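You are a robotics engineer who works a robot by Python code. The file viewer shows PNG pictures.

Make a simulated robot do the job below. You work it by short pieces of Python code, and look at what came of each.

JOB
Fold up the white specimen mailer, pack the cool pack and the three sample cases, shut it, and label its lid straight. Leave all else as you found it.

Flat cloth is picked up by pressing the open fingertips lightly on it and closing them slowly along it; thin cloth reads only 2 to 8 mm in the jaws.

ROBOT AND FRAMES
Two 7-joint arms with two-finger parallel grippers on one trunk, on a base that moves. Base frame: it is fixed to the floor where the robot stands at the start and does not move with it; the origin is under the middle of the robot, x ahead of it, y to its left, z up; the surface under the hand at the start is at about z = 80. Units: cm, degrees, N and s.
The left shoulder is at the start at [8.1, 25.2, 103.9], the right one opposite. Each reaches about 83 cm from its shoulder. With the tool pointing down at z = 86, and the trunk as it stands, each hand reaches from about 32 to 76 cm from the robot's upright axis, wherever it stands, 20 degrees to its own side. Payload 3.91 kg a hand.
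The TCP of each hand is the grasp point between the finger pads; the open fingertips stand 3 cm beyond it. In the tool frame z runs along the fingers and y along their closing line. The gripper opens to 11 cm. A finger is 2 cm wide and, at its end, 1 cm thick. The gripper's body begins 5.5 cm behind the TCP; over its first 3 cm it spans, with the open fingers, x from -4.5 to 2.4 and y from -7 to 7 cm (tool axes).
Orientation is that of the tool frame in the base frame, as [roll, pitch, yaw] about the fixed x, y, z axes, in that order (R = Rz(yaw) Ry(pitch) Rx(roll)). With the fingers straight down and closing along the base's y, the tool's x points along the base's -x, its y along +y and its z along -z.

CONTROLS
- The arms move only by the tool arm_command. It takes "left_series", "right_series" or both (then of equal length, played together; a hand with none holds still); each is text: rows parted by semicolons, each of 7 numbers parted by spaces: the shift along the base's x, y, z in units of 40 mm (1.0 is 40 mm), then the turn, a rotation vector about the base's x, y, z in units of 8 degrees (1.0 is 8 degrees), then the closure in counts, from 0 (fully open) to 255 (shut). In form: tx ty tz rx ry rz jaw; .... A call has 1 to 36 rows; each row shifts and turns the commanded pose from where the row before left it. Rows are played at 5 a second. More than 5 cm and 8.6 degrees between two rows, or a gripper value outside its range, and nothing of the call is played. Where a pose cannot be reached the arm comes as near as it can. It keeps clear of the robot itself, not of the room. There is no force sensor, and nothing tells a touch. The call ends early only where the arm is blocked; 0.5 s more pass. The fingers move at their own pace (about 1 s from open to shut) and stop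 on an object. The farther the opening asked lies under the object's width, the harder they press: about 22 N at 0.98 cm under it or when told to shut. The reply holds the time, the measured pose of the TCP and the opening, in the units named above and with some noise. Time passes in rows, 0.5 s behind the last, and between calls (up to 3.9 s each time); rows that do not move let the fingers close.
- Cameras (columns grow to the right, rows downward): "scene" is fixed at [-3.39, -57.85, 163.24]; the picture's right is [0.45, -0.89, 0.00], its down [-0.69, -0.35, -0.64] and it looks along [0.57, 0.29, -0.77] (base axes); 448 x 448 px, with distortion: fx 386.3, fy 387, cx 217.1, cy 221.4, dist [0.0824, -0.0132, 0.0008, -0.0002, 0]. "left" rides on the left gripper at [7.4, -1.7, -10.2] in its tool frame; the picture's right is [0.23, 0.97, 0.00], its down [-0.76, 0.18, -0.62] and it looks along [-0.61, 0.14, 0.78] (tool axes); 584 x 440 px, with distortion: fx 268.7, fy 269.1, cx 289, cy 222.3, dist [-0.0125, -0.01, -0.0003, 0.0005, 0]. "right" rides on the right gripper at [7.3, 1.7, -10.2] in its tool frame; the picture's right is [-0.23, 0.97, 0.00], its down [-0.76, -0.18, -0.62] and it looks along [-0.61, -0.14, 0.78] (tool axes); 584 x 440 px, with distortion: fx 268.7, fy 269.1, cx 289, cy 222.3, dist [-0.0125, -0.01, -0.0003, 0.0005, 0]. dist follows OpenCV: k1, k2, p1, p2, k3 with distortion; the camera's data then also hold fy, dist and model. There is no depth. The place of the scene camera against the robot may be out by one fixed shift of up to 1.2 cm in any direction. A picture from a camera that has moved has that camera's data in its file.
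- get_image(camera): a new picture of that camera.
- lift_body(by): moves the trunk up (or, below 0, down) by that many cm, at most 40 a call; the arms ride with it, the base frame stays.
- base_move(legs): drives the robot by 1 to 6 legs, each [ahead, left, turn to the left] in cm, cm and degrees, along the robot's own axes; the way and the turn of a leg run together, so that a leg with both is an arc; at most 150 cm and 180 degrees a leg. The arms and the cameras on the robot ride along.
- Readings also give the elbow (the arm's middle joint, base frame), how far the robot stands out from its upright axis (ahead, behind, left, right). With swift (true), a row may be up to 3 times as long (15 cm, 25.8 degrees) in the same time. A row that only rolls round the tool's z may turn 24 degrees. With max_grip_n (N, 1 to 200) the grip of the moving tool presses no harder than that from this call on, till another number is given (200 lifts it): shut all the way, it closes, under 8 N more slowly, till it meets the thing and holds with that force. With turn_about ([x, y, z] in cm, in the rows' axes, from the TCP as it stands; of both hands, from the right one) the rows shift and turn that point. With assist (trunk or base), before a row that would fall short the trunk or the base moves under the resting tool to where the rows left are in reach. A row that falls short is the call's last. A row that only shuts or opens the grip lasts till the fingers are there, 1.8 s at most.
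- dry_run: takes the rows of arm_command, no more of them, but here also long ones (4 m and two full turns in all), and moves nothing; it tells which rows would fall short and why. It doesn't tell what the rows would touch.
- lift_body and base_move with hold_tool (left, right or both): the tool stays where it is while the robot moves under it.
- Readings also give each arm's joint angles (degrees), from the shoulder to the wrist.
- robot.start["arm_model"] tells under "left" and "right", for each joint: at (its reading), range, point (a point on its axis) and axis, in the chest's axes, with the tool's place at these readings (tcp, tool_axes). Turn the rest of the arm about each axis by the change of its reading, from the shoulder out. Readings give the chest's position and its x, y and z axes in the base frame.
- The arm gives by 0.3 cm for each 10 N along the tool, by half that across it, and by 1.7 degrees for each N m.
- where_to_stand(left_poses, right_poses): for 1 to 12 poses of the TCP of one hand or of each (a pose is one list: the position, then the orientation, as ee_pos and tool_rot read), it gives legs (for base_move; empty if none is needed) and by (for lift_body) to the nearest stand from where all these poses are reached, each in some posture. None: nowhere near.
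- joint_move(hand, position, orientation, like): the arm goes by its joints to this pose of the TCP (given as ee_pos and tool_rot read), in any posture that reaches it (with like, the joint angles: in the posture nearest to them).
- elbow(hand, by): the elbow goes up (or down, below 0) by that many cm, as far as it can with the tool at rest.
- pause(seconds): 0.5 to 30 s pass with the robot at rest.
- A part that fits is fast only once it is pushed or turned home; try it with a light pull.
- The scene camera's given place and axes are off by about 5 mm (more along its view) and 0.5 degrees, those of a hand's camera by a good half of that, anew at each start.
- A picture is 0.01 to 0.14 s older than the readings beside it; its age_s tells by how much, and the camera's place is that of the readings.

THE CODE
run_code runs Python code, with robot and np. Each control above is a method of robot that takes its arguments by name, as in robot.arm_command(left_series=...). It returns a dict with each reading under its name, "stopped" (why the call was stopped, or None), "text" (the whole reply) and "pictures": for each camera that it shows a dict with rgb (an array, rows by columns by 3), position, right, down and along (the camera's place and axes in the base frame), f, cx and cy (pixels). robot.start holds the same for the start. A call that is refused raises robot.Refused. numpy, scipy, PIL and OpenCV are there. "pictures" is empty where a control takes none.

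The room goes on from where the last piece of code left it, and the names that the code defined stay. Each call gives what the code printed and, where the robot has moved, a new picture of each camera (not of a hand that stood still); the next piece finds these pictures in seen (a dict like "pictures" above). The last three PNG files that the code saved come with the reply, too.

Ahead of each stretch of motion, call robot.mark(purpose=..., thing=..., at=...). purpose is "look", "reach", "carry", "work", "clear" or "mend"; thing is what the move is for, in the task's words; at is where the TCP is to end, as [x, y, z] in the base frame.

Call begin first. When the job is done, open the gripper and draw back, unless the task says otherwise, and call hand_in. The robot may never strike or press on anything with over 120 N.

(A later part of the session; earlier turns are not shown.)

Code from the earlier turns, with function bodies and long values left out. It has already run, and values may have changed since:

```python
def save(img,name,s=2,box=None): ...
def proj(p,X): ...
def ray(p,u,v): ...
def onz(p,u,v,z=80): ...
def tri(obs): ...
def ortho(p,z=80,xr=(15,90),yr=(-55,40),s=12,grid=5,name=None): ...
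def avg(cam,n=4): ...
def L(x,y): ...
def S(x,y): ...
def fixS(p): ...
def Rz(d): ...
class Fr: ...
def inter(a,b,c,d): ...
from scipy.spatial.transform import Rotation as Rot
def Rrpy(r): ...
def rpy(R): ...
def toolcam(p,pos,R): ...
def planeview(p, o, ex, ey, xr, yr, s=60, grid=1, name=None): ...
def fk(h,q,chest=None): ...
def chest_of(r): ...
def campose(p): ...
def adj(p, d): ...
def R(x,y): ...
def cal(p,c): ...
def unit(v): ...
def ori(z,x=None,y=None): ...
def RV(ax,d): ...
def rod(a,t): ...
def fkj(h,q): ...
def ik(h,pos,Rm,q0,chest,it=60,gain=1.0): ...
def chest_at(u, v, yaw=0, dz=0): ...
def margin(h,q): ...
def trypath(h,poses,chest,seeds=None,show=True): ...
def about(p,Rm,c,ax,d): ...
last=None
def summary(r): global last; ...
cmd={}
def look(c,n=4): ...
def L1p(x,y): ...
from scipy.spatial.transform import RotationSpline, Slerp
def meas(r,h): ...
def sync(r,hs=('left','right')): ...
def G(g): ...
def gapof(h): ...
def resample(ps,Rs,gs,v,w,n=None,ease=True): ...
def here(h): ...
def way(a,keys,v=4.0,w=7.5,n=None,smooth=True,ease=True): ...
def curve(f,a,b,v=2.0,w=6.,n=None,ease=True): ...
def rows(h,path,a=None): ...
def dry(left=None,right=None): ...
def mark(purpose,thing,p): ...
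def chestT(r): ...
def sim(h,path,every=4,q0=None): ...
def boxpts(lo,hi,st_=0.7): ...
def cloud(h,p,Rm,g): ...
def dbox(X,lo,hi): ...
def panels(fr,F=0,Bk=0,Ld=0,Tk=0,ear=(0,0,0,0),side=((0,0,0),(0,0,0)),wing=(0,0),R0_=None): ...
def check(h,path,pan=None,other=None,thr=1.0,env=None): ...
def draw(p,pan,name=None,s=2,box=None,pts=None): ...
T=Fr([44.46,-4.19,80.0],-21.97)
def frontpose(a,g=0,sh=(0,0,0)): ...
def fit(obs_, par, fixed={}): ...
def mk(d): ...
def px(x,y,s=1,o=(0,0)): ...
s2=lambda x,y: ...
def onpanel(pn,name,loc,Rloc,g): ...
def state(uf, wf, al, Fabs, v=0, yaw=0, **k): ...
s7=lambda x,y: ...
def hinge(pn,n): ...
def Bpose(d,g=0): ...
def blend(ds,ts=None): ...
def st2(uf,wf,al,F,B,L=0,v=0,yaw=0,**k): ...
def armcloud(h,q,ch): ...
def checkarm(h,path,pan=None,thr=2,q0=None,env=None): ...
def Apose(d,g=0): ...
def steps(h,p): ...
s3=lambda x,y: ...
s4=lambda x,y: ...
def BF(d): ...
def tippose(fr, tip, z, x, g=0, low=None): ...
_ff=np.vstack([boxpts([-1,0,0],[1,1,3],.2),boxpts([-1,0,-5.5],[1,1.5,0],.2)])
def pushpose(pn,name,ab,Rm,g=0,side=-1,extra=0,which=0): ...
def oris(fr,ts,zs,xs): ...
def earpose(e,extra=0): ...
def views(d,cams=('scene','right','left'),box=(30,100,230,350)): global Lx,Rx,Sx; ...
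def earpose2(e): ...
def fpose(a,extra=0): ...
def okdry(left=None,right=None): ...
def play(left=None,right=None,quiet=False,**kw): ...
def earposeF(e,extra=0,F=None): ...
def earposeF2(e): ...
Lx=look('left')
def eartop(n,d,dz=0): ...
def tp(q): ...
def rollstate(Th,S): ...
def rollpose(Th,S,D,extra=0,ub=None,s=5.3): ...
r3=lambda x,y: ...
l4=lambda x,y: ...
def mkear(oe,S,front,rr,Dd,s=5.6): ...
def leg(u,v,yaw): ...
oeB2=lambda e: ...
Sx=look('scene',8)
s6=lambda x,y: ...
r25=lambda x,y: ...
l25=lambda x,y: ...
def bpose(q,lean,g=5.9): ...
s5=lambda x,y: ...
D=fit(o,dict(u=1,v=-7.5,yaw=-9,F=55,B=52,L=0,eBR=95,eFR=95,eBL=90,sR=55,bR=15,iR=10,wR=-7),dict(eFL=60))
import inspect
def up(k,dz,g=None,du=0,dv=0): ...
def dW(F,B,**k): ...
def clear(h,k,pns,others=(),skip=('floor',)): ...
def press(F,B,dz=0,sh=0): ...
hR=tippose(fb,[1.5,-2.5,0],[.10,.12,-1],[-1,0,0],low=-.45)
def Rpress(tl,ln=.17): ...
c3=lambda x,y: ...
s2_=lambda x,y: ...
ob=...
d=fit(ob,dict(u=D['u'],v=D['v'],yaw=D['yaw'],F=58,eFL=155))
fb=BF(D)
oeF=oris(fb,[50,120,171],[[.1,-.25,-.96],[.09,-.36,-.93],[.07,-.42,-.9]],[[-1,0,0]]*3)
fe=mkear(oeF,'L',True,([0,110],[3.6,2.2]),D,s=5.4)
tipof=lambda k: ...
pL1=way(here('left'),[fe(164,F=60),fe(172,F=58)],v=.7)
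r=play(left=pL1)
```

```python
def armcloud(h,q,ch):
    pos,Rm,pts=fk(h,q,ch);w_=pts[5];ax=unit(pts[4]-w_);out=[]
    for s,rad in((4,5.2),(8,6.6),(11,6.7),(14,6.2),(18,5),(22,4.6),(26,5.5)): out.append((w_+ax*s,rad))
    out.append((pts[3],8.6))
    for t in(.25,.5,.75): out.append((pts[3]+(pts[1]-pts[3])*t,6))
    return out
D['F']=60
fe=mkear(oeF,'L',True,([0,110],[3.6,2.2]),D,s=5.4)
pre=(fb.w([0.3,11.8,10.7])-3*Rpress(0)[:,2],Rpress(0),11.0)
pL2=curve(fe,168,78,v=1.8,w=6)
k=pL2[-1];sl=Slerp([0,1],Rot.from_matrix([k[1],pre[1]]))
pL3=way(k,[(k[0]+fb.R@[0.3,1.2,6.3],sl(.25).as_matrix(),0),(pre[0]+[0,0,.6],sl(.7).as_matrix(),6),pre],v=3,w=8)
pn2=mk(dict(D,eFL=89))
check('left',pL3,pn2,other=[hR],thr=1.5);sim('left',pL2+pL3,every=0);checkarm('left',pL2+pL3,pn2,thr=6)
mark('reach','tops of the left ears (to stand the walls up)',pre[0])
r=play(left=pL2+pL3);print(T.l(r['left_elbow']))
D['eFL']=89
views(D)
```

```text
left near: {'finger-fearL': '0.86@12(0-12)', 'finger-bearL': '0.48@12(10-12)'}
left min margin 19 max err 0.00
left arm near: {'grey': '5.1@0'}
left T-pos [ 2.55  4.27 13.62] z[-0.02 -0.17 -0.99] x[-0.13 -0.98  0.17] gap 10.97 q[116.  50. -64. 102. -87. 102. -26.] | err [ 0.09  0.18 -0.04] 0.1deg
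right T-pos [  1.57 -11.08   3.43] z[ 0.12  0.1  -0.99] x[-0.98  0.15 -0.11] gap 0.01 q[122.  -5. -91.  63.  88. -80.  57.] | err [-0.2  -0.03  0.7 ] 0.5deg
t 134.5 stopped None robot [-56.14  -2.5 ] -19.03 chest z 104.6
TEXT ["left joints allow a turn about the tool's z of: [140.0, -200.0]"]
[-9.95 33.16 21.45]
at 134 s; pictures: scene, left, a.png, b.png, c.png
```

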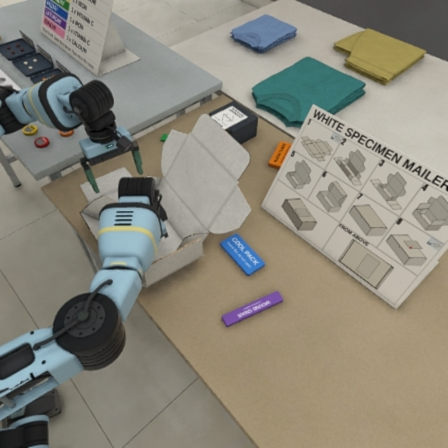

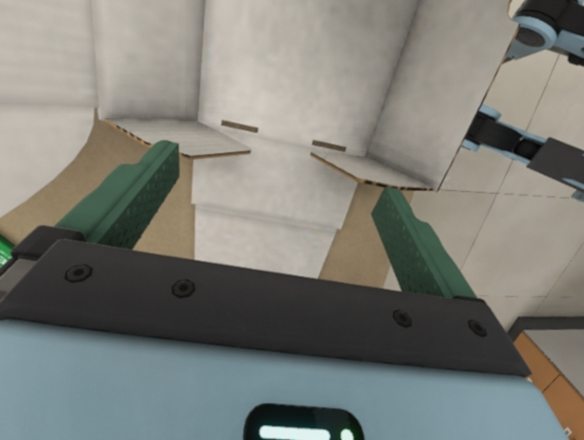

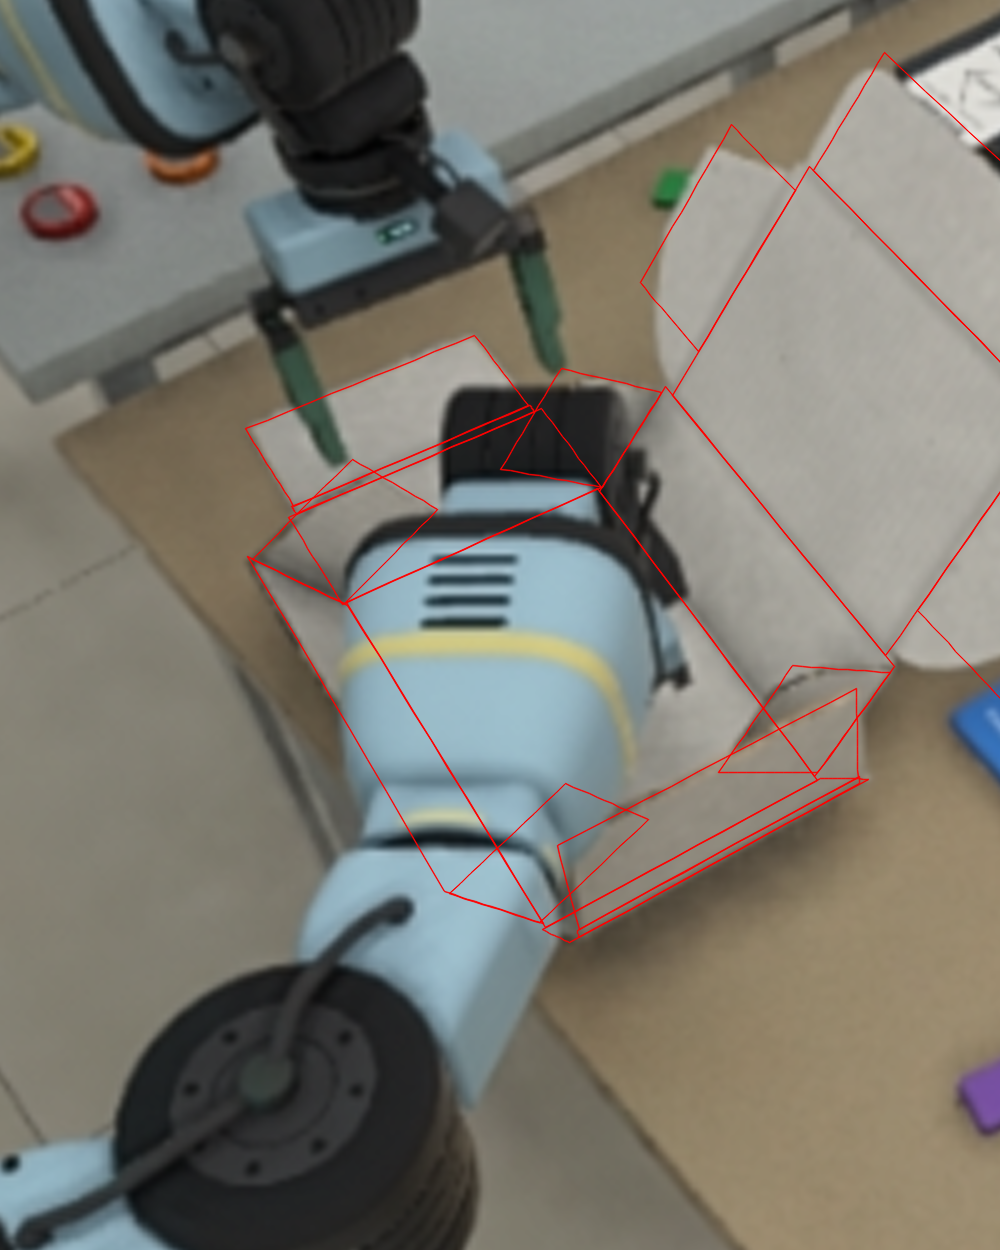

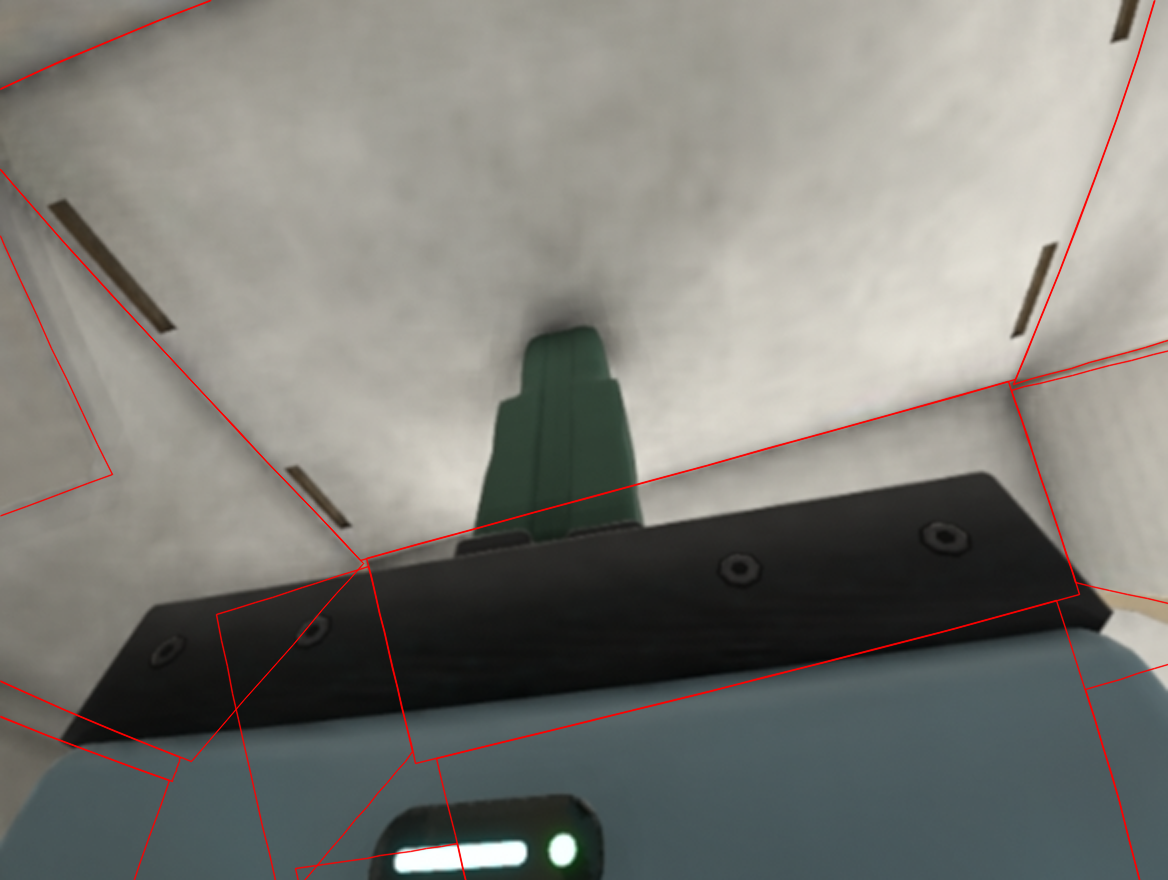

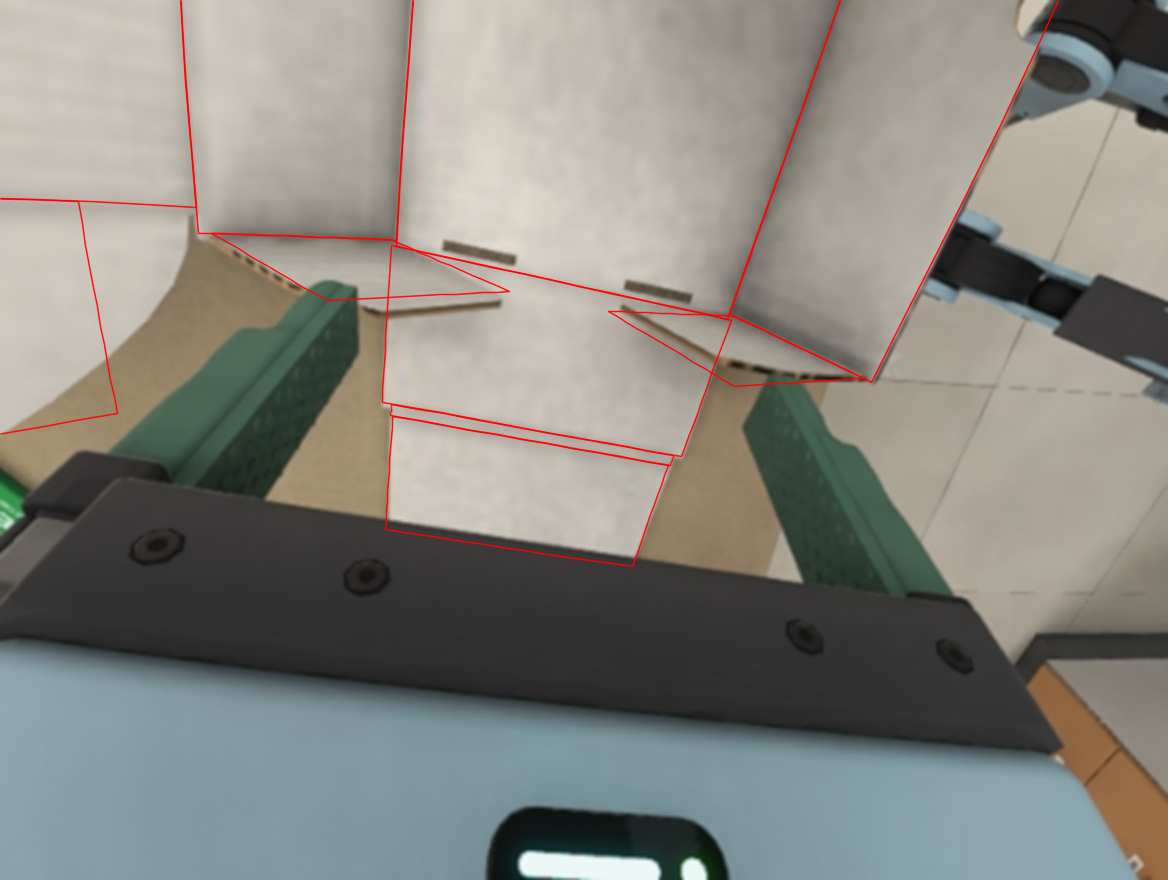

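```python
save(Lx['rgb'],'c.png',s=4,box=(80,90,460,220))
ob=[(Lx,s2_(195,237),'back',(7.5,11.8)),(Lx,s2_(501,303),'bearL',(.4,7.25)),(Lx,s2_(380,314),'bearL',(5.7,7.25)),(Lx,s2_(622,307),'fearL',(-.4,7.25)),(Lx,s2_(720,361),'fearL',(-5.7,7.25)),(Lx,s2_(873,381),'front',(-7.45,11.8)),
(Lx,s2_(444,245),'floor',(5.6,11.42,.1)),(Lx,s2_(515,260),'floor',(2.5,11.42,.1)),(Lx,s2_(626,285),'floor',(-2.5,11.42,.1)),(Lx,s2_(691,298),'floor',(-5.6,11.42,.1)),
(Rx,s2_(57,201),'floor',(-5.6,-11.42,.1)),(Rx,s2_(168,329),'floor',(-2.5,-11.42,.1)),(Rx,s2_(290,467),'floor',(2.5,-11.42,.1)),(Rx,s2_(345,526),'floor',(5.6,-11.42,.1))]
d=fit(ob,dict(u=D['u'],v=D['v'],yaw=D['yaw'],F=58,B=49,eFL=89,eBL=89))
pn_=mk(d);f_=BF(d)
for n,sg in(('fearL',-1),('bearL',1)):
    print(n,[f_.l(pn_[n][1]+pn_[n][0]@[sg*a,b,0]) for a,b in((5.7,7.25),(6.85,5))])
```

```text
{'u': 0.6, 'v': -8.06, 'yaw': -7.3, 'F': 57.15, 'B': 49.78, 'eFL': 91.84, 'eBL': 87.1} res [ 2.3 -1.7  3.3  0.2 -0.6 -0.  -2.1 -0.6  0.2  0.3  1.4  0.4 -0.2 -1.8  0.1 -1.3 -0.1 -1.4  0.1 -0.4  0.9  0.   0.3 -0.9  1.1 -0.8  0.7 -0.3]
fearL [array([-4.6 , 11.57,  8.82]), array([-7.12, 11.64,  8.57])]
bearL [array([ 5.75, 12.17,  9.13]), array([ 8.21, 12.05,  8.55])]
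at 134 s; pictures: c.png
```

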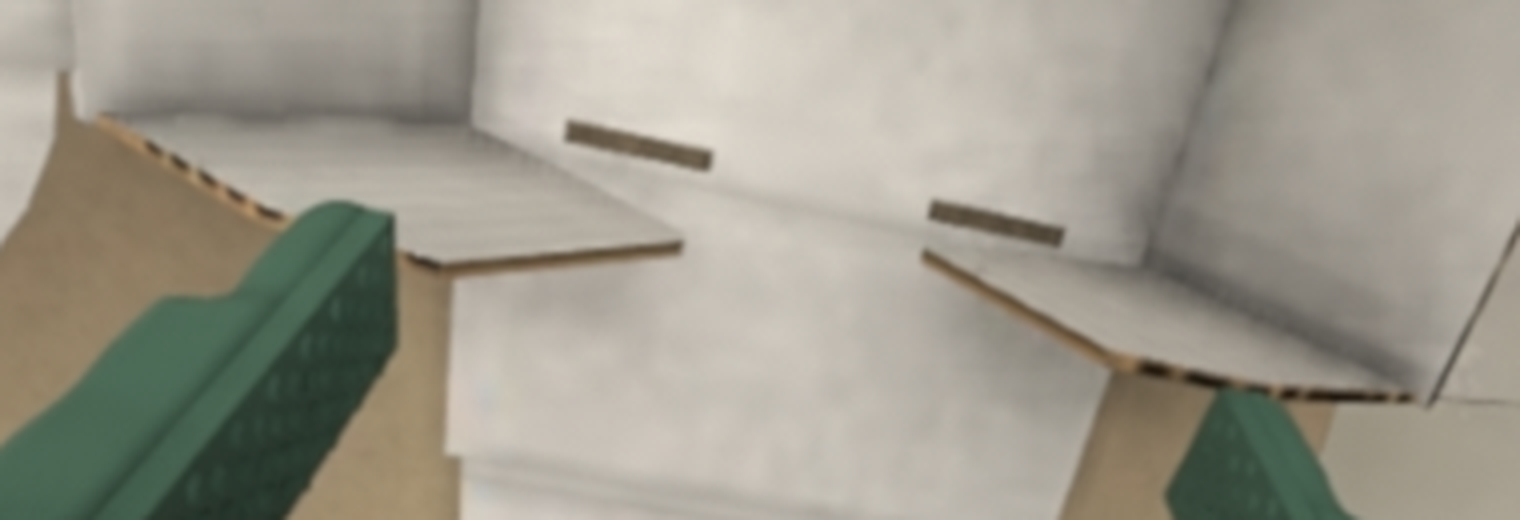

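```python
D.update({k:d[k] for k in d});fb=BF(D)
def ept(th,r_,s_): t=np.radians(th);return 7.6+r_*np.cos(t)-s_*np.sin(t), .1+r_*np.sin(t)+s_*np.cos(t)
def pressk(B,F=None,dz=0,gx=.1):
    F=max(57,B) if F is None else F
    ub=ept(B,5.7,7.25)[0]+gx;uf=-(ept(F,5.7,7.25)[0]+gx)
    w=max(ept(B,5.7,7.25)[1],ept(B,6.05,6.55)[1])
    t=np.clip((B-57)/33,0,1)
    Rm=Rz(3.3*(1-t))@Rpress(7*t**2)
    return (fb.w([(ub+uf)/2,11.86-.06*t,w+dz])-3*Rm[:,2],Rm,max(0,ub-uf))
fP=lambda B:pressk(B,dz=np.interp(B,[50,56,90],[-.05,-.2,-.25]),gx=np.interp(B,[50,63,90],[.12,.0,-.2]))
pP0=way(here('left'),[pressk(50,dz=.1,gx=.12)],v=.8)
Bs=np.r_[np.linspace(51,88,17)]
pP=[fP(B) for B in Bs]
for B,k in zip(Bs,pP): print(round(B),tipof(k),round(k[2],2))
check('left',pP,lambda i:{n:v for n,v in mk(dict(D,B=Bs[i],F=max(57,Bs[i]))).items() if 'earL' not in n},other=[(*meas(last,'right'),0)],thr=2)
sim('left',pP0+pP,every=0);checkarm('left',pP0+pP,mk(dict(D,F=90,B=90)),thr=5)
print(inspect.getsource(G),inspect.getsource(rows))
```

```text
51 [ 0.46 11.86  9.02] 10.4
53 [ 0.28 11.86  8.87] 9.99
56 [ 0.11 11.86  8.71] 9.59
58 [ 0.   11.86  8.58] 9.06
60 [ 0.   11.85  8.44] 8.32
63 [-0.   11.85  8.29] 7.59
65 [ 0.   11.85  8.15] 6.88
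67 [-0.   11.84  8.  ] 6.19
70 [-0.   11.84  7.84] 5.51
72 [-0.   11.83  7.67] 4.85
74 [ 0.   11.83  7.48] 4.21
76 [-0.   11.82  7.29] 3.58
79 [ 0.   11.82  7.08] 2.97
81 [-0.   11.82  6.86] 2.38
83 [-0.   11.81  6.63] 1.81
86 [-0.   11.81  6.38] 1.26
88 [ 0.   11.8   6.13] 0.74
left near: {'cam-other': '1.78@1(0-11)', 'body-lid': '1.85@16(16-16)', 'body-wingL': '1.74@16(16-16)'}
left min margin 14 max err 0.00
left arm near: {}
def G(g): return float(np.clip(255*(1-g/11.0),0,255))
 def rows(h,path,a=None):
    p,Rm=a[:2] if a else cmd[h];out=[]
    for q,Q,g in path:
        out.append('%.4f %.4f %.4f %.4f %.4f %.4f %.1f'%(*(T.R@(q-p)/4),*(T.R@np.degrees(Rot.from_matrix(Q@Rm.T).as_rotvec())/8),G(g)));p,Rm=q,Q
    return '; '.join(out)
at 134 s; pictures: none, as the robot has not moved
```

```python
pP=[(fP(B)[0],fP(B)[1],fP(min(88.5,B+.6))[2]) for B in Bs]
mark('work','front and back walls (stand them up by the left ears)',pP[-1][0])
r=play(left=pP0+pP);print(T.l(r['left_elbow']))
views(dict(D,F=87,B=87,eFL=90,eBL=90))
```

```text
left T-pos [1.94 4.21 9.52] z[ 0.09 -0.18 -0.98] x[-0.14 -0.98  0.17] gap 1.06 q[111.  53. -65. 110. -95.  95. -25.] | err [0.09 0.03 0.45] 0.4deg
right T-pos [  1.56 -11.08   3.44] z[ 0.13  0.1  -0.99] x[-0.98  0.15 -0.11] gap 0.01 q[122.  -5. -91.  63.  88. -80.  57.] | err [-0.21 -0.03  0.71] 0.7deg
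t 139.5 stopped None robot [-56.14  -2.5 ] -19.03 chest z 104.6
TEXT ["left joints allow a turn about the tool's z of: [140.0, -200.0]"]
[-10.83  35.06  19.83]
at 139 s; pictures: scene, left, a.png, b.png, c.png
```

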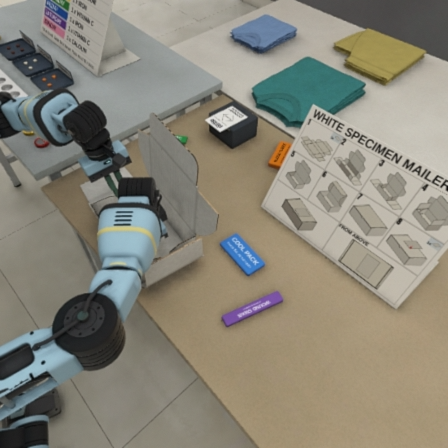

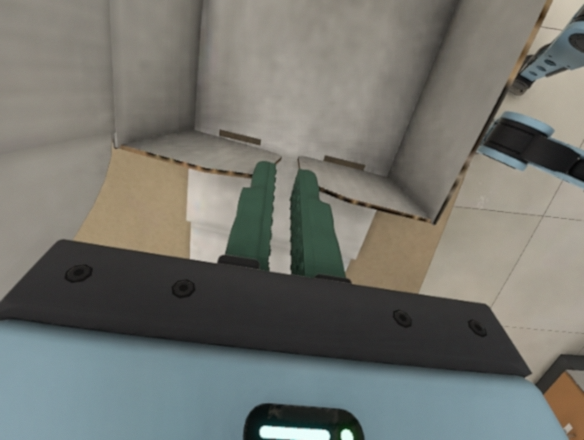

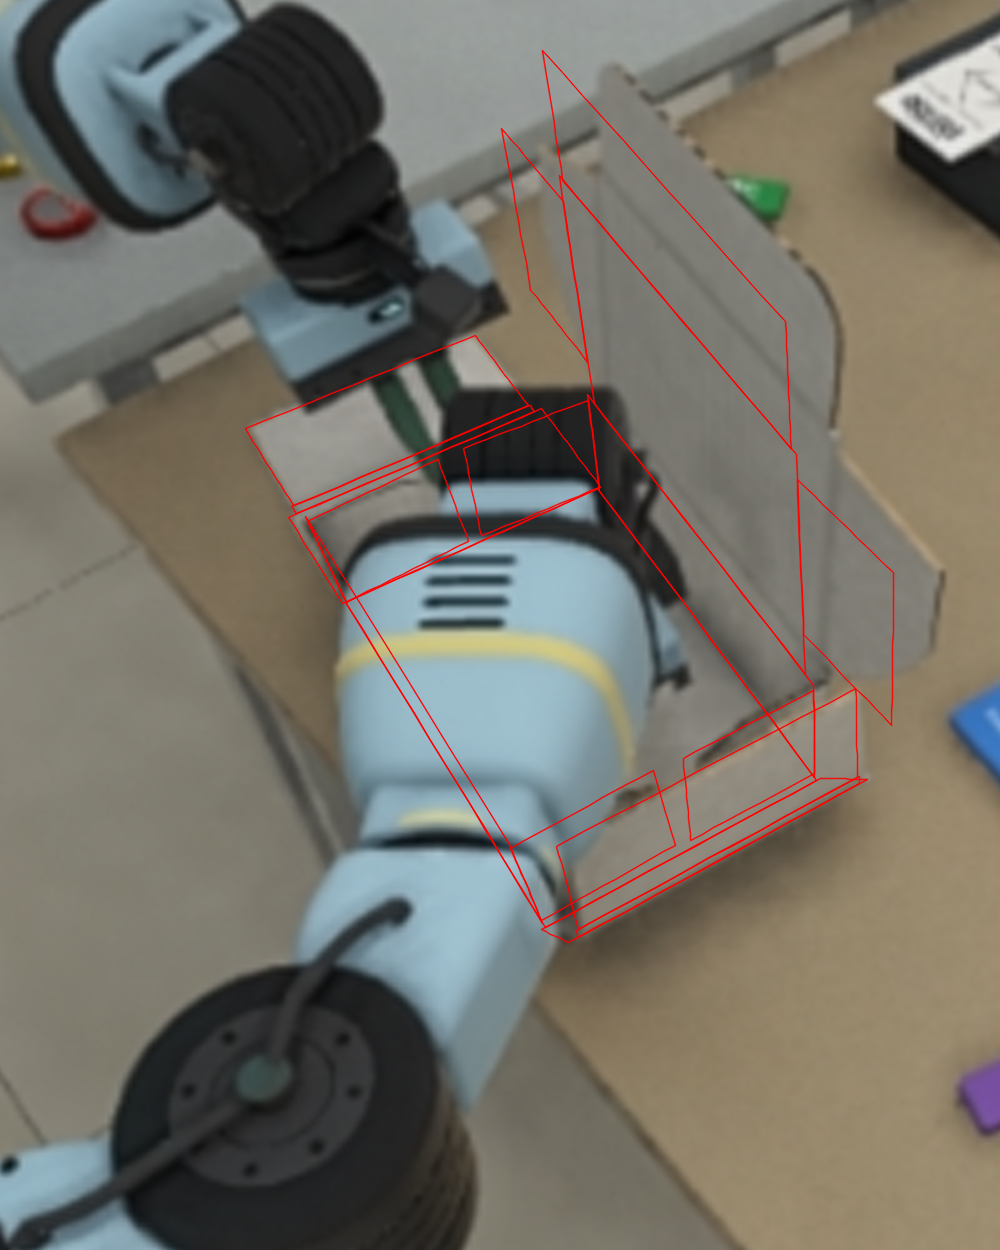

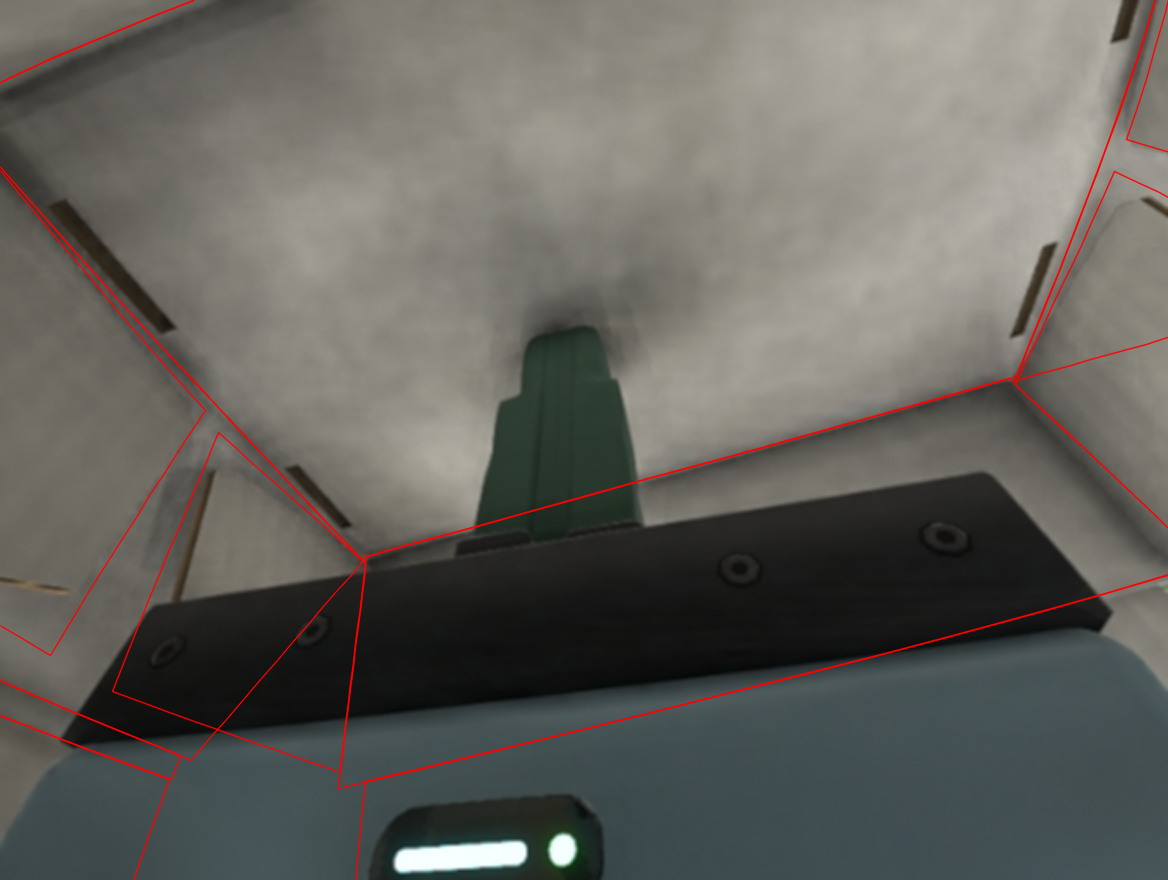

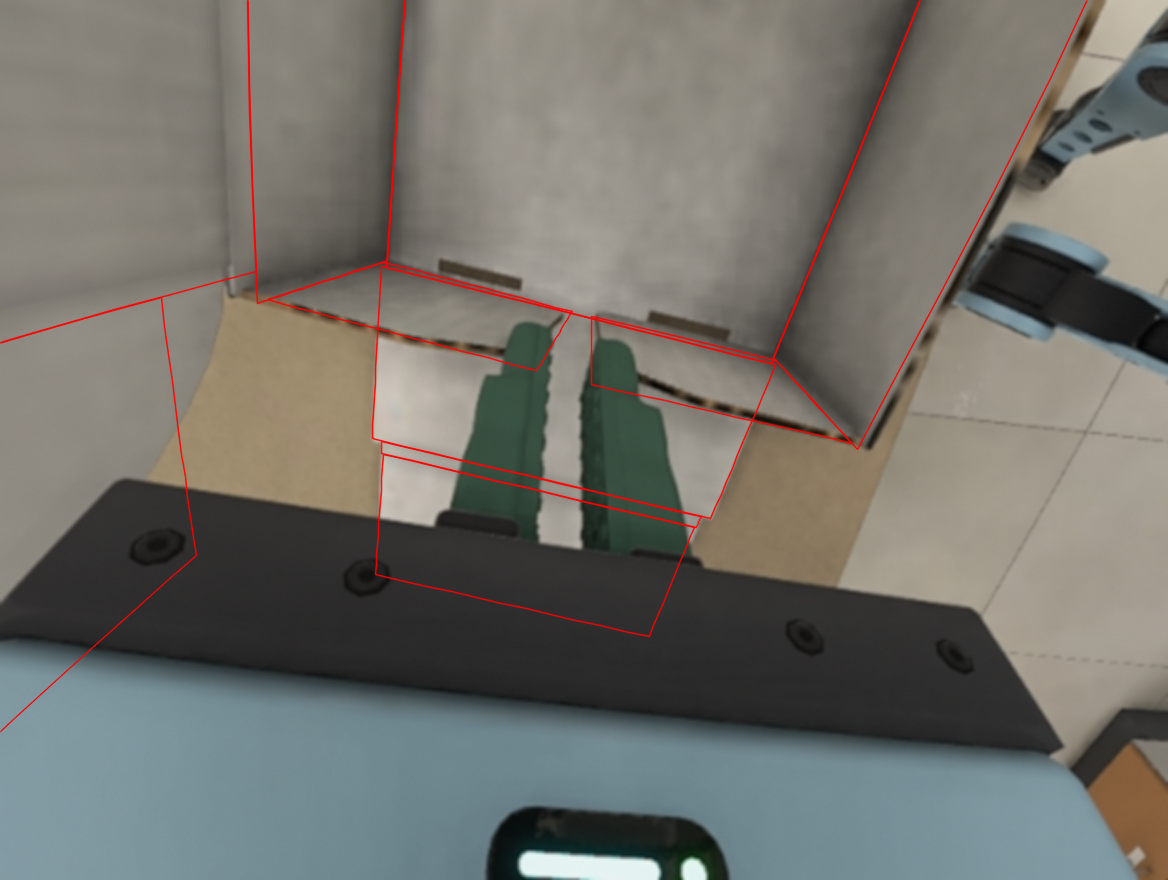

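```python
def rstate(Th,S,d0):
    # d0: (a,b,c) at rest
    T0=sum(d0)
    a=np.interp(Th,[T0,T0+45,160,270],[d0[0],d0[0]+(90-d0[0])*.68,90,90]) if T0+45<160 else np.interp(Th,[T0,160,270],[d0[0],90,90])
    df=np.interp(Th,[T0,240,270],[d0[1]-d0[2],36,24]);b=(Th-a+df)/2
    return {'s'+S:a,'b'+S:b,'i'+S:Th-a-b}
def rpose(Th,S,Dd,d0,extra=0,u=0,out=12.12,lean=([88,150,180,225,262],[36,34,26,13,1]),ss=([88,262],[5.9,5.2]),fw=.06,gmax=7.2):
    sg=-1 if S=='R' else 1;f=BF(Dd)
    ln=np.radians(np.interp(Th,*lean))
    Rm=f.R@ori([fw,-sg*np.sin(ln),-np.cos(ln)],x=[-1,0,0])
    pn=mk(dict(Dd,**rstate(Th,S,d0)));g=gmax
    for it in range(6):
        k=pushpose(pn,'inner'+S,(u,sg*np.interp(Th,*ss)),Rm,g,extra=extra,which=-sg)
        X=f.l(((_ff+[0,g/2,0])*[1,sg,1])@Rm.T+k[0]);X=X[X[:,2]<7.7]
        if Th<150 or len(X)==0: break
        g=min(gmax,g-((sg*X[:,1]).min()-out-np.interp(Th,[150,180],[.5,0]))/np.cos(ln))
    return k
D.update(F=88,B=88,eFL=90,eBL=90)
d0=(51,37,0)
for Th in (88,110,130,150,165,180,200,225,245,255,262,268):
    k=rpose(Th,'R',D,d0);t=k[0]+3*k[1][:,2]
    print(Th,{a:round(b) for a,b in rstate(Th,'R',d0).items()},'tcp',fb.l(k[0]),'g %.2f'%k[2],'in',fb.l(t+k[1][:,1]*k[2]/2),'out',fb.l(t-k[1][:,1]*k[2]/2))
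k0=rpose(88,'R',D,d0,extra=-.9)
h0=here('right');sl=Slerp([0,1],Rot.from_matrix([h0[1],k0[1]]))
pA=way(h0,[(fb.w([.4,-3.3,9]),h0[1],0),(fb.w([0,-7.5,17]),sl(.2).as_matrix(),0),(fb.w([0,-15,18.6]),sl(.55).as_matrix(),2.5),(k0[0]+fb.R@[0,-.3,2.6],sl(.95).as_matrix(),6.5),k0],v=4)
pnU=mk(D)
check('right',pA,pnU,other=[here('left')],thr=1.5);q1=sim('right',pA);checkarm('right',pA,pnU,thr=3)
Ths=np.linspace(88,266,24);pk=[rpose(t,'R',D,d0) for t in Ths]
check('right',pk,lambda i:mk(dict(D,**rstate(Ths[i],'R',d0))),other=[here('left')],thr=1.5);sim('right',pk,q0=q1);checkarm('right',pk,pnU,thr=3,q0=q1)
```

```text
88 {'sR': 51, 'bR': 37, 'iR': 0} tcp [ -0.18 -22.65  12.51] g 7.20 in [ -0.   -17.98  12.2 ] out [  0.   -23.81   7.97]
110 {'sR': 64, 'bR': 41, 'iR': 5} tcp [ -0.18 -18.69  13.2 ] g 7.20 in [ -0.   -14.02  12.83] out [ -0.   -19.9    8.67]
130 {'sR': 76, 'bR': 45, 'iR': 9} tcp [ -0.18 -15.18  12.68] g 7.20 in [ -0.   -10.52  12.27] out [ -0.   -16.44   8.17]
150 {'sR': 85, 'bR': 51, 'iR': 14} tcp [ -0.18 -11.91  11.64] g 5.84 in [-0.   -7.81 10.79] out [ -0.   -12.65   7.52]
165 {'sR': 90, 'bR': 56, 'iR': 19} tcp [ -0.18 -11.01  10.42] g 6.67 in [-0.   -6.62  9.49] out [ -0.   -12.4    6.15]
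180 {'sR': 90, 'bR': 63, 'iR': 27} tcp [ -0.18 -10.58   9.38] g 6.41 in [-0.   -6.39  8.1 ] out [ -0.   -12.15   5.29]
200 {'sR': 90, 'bR': 73, 'iR': 37} tcp [ -0.18 -10.41   8.03] g 5.89 in [ 0.   -6.62  6.24] out [  0.   -12.14   4.21]
225 {'sR': 90, 'bR': 86, 'iR': 49} tcp [ -0.18 -10.6    6.61] g 4.54 in [-0.   -7.71  4.2 ] out [ -0.   -12.13   3.18]
245 {'sR': 90, 'bR': 94, 'iR': 60} tcp [ -0.18 -10.97   5.82] g 3.01 in [-0.   -9.13  3.02] out [ -0.   -12.13   2.68]
255 {'sR': 90, 'bR': 98, 'iR': 68} tcp [ -0.18 -11.22   5.57] g 2.16 in [-0.   -9.97  2.64] out [ -0.   -12.12   2.52]
262 {'sR': 90, 'bR': 100, 'iR': 72} tcp [ -0.18 -11.41   5.45] g 1.53 in [ -0.   -10.59   2.47] out [ -0.   -12.12   2.44]
268 {'sR': 90, 'bR': 101, 'iR': 77} tcp [ -0.18 -11.68   5.32] g 0.99 in [ -0.   -11.13   2.34] out [  0.   -12.12   2.32]
right near: {'finger-table': '1.31@0(0-0)', 'finger-floor': '1.11@0(0-0)', 'body-other': '0.51@2(1-2)', 'finger-innerR': '0.82@10(9-10)'}
   0 [123.  -5. -90.  63.  89. -81.  57.] e0.0 elbow [-23. -34.  23.]
   4 [132.   6. -81.  71.  98. -88.  56.] e0.0 elbow [-25. -40.  29.]
   8 [124.  28. -72.  79. 107. -85.  41.] e0.0 elbow [-32. -52.  24.]
   10 [117.  32. -71.  80. 109. -80.  36.] e0.0 elbow [-33. -53.  21.]
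right min margin 18 max err 0.00
right arm near: {}
right near: {'finger-innerR': '-0.00@21(0-23)', 'finger-outerR': '-0.03@12(7-23)', 'finger-bridgeR': '0.19@23(7-23)', 'finger-fearR': '0.16@23(9-23)', 'finger-bearR': '-0.02@23(9-23)'}
   0 [117.  31. -71.  80. 108. -80.  37.] e0.0 elbow [-33. -53.  21.]
   4 [118.  25. -72.  81. 106. -78.  44.] e0.0 elbow [-30. -50.  21.]
   8 [118.  20. -74.  80. 102. -75.  48.] e0.0 elbow [-29. -48.  21.]
   12 [120.  15. -79.  79.  98. -77.  51.] e0.0 elbow [-27. -45.  22.]
   16 [122.  12. -83.  77.  94. -80.  53.] e0.0 elbow [-26. -44.  23.]
   20 [124.   8. -88.  75.  91. -84.  55.] e0.0 elbow [-25. -42.  24.]
   23 [126.   6. -91.  73.  90. -87.  56.] e0.0 elbow [-25. -41.  24.]
right min margin 28 max err 0.00
right arm near: {}
at 139 s; pictures: none, as the robot has not moved
```

```python
pA=way(h0,[(fb.w([.6,-3.8,5.5]),h0[1],0),(fb.w([.3,-6.3,11]),h0[1],0),(fb.w([0,-10,17]),sl(.2).as_matrix(),0),(fb.w([0,-16,18.4]),sl(.6).as_matrix(),3),(k0[0]+fb.R@[0,-.3,2.6],sl(.95).as_matrix(),6.5),k0],v=4)
check('right',pA,pnU,other=[here('left')],thr=1.5)
l0=here('left');lp=(l0[0]+fb.R@[-.12,0,-.5],l0[1],0.0)
pl=way(l0,[lp],n=3,ease=False)
mark('work','front and back walls (last few degrees)',lp[0])
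r=play(left=pl,quiet=True)
mark('reach','right side wall of the mailer',k0[0])
r=play(right=pA);print(T.l(r['right_elbow']))
views(D)
```

```text
right near: {'finger-table': '1.24@0(0-0)', 'finger-floor': '1.04@0(0-0)', 'finger-innerR': '0.82@9(6-9)'}
TEXT ["left joints allow a turn about the tool's z of: [140.0, -200.0]"]
left T-pos [1.86 4.2  9.02] z[ 0.09 -0.18 -0.98] x[-0.14 -0.98  0.17] gap 0.00 q[110.  53. -66. 110. -95.  93. -24.] | err [0.14 0.   0.45] 0.5deg
right T-pos [ -2.8  -31.57  12.99] z[ 0.15  0.57 -0.81] x[-0.98  0.17 -0.06] gap 7.22 q[116.  32. -69.  80. 107. -81.  36.] | err [-0.23 -0.17  0.51] 0.7deg
t 142.7 stopped None robot [-56.14  -2.5 ] -19.03 chest z 105.01
TEXT ["right joints allow a turn about the tool's z of: [140.0, -210.0]"]
[-33.37 -53.08  20.69]
at 143 s; pictures: scene, right, left, a.png, b.png, c.png
```

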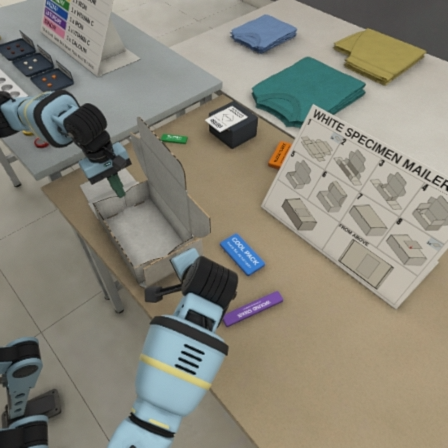

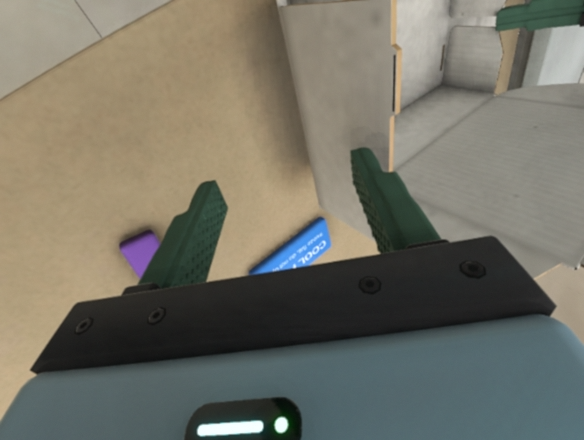

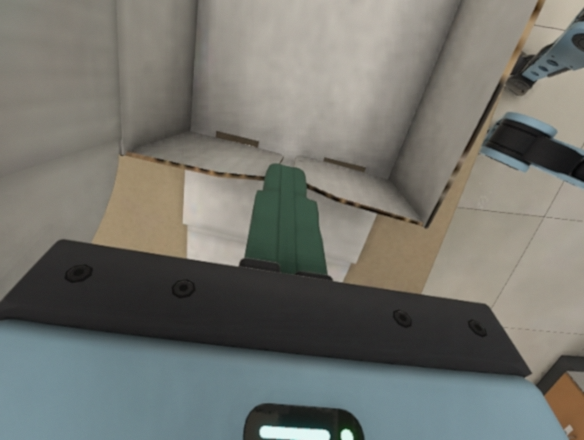

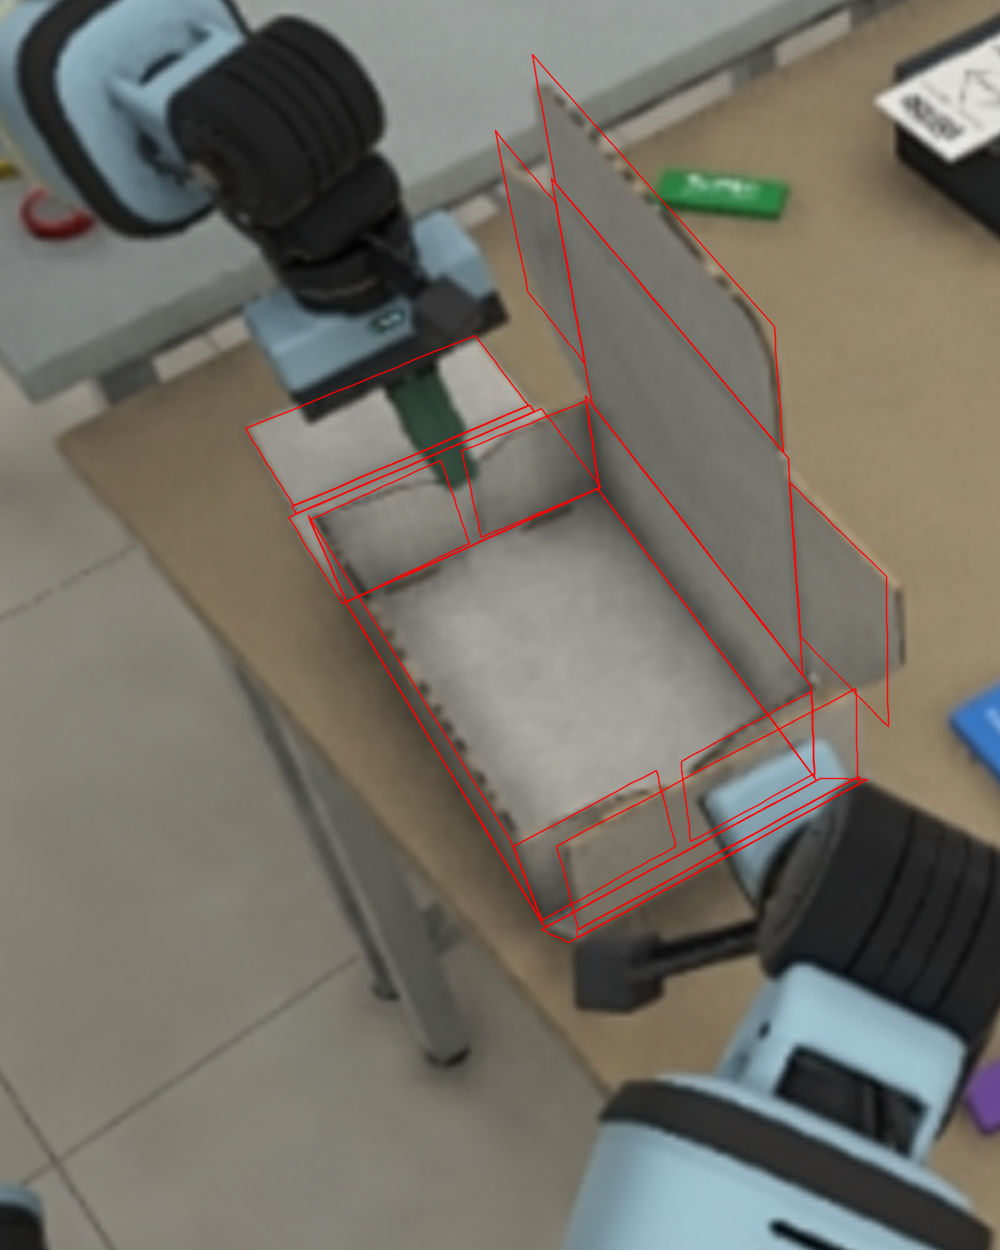

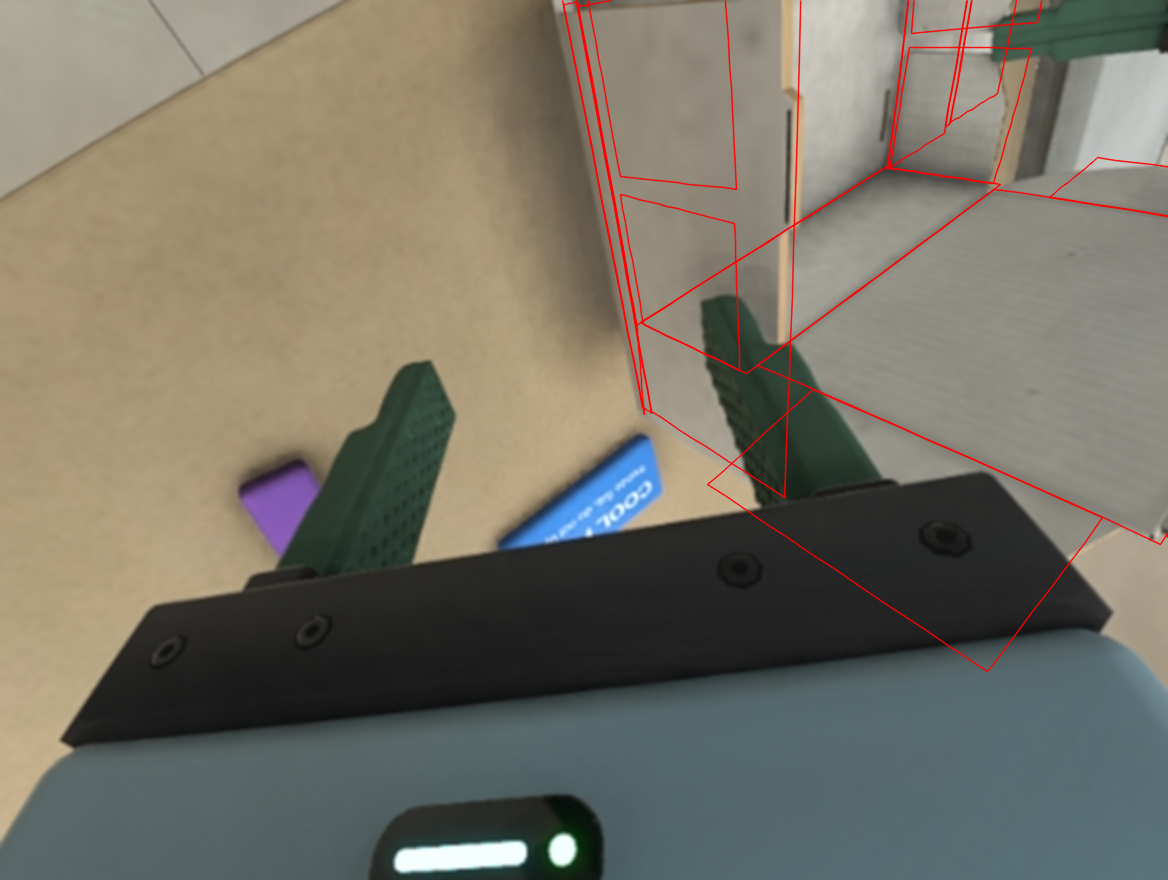

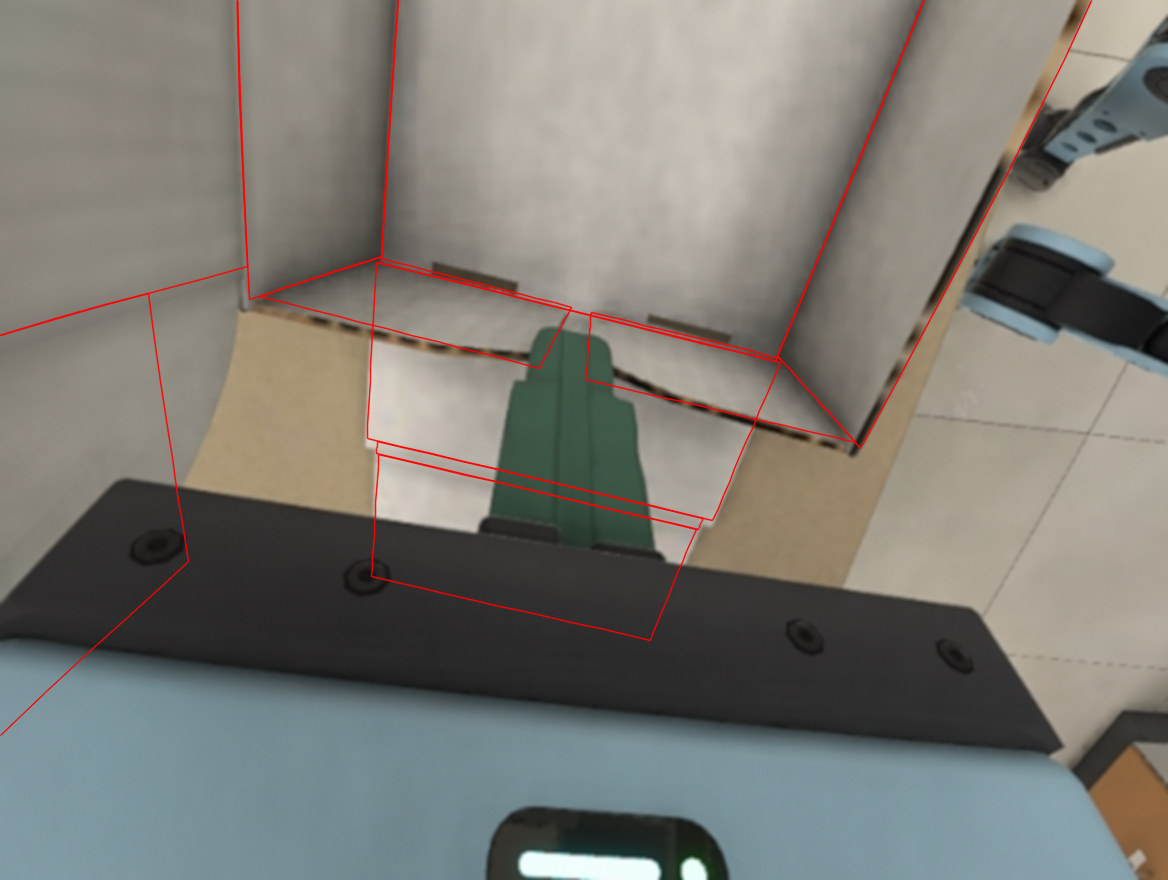

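```python
sync(last,['right'])
s5=lambda x,y:px(x,y,5,(30,100))
ob=[(Lx,s2_(243,309),'back',(7.5,11.8)),(Lx,s2_(853,454),'front',(-7.45,11.8)),
(Lx,s2_(432,268),'floor',(5.6,11.42,.1)),(Lx,s2_(517,287),'floor',(2.5,11.42,.1)),(Lx,s2_(649,320),'floor',(-2.5,11.42,.1)),(Lx,s2_(731,339),'floor',(-5.6,11.42,.1)),
(Lx,s2_(365,447),'outerL',(7.8,7.55)),(Lx,s2_(712,525),'outerL',(-7.8,7.55)),
(Rx,s2_(888,91),'floor',(2.5,11.42,.1)),(Rx,s2_(884,140),'floor',(5.6,11.42,.1)),
(Rx,s2_(786,90),'innerR',(-5.6,-7.2)),(Rx,s2_(650,412),'innerR',(7.25,0)),
(Sx,s5(812,686),'back',(7.5,-11.8)),(Sx,s5(517,843),'front',(-7.45,-11.8)),(Sx,s5(246,430),'innerL',(-7.25,7.2)),(Sx,s5(477,337),'innerL',(7.25,7.2))]
d=fit(ob,dict(u=D['u'],v=D['v'],yaw=D['yaw'],F=88,B=88,sR=51,bR=37))
save(Rx['rgb'],'b.png',s=4,box=(260,0,584,260))
```

```text
{'u': 0.76, 'v': -7.83, 'yaw': -6.84, 'F': 88.55, 'B': 86.97, 'sR': 48.57, 'bR': 38.43} res [ 0.   0.5  0.1 -0.3  0.4 -0.5 -0.8 -0.1 -0.9 -0.7 -1.7 -0.4  1.  -1.3 -0.3 -0.8  4.1 -2.2  2.9 -1.1 -0.2 -0.4  0.3  0.3  0.4 -1.5 -0.3 -1.4 -0.7 -0.5 -1.1
 -0.8]
at 143 s; pictures: b.png
```

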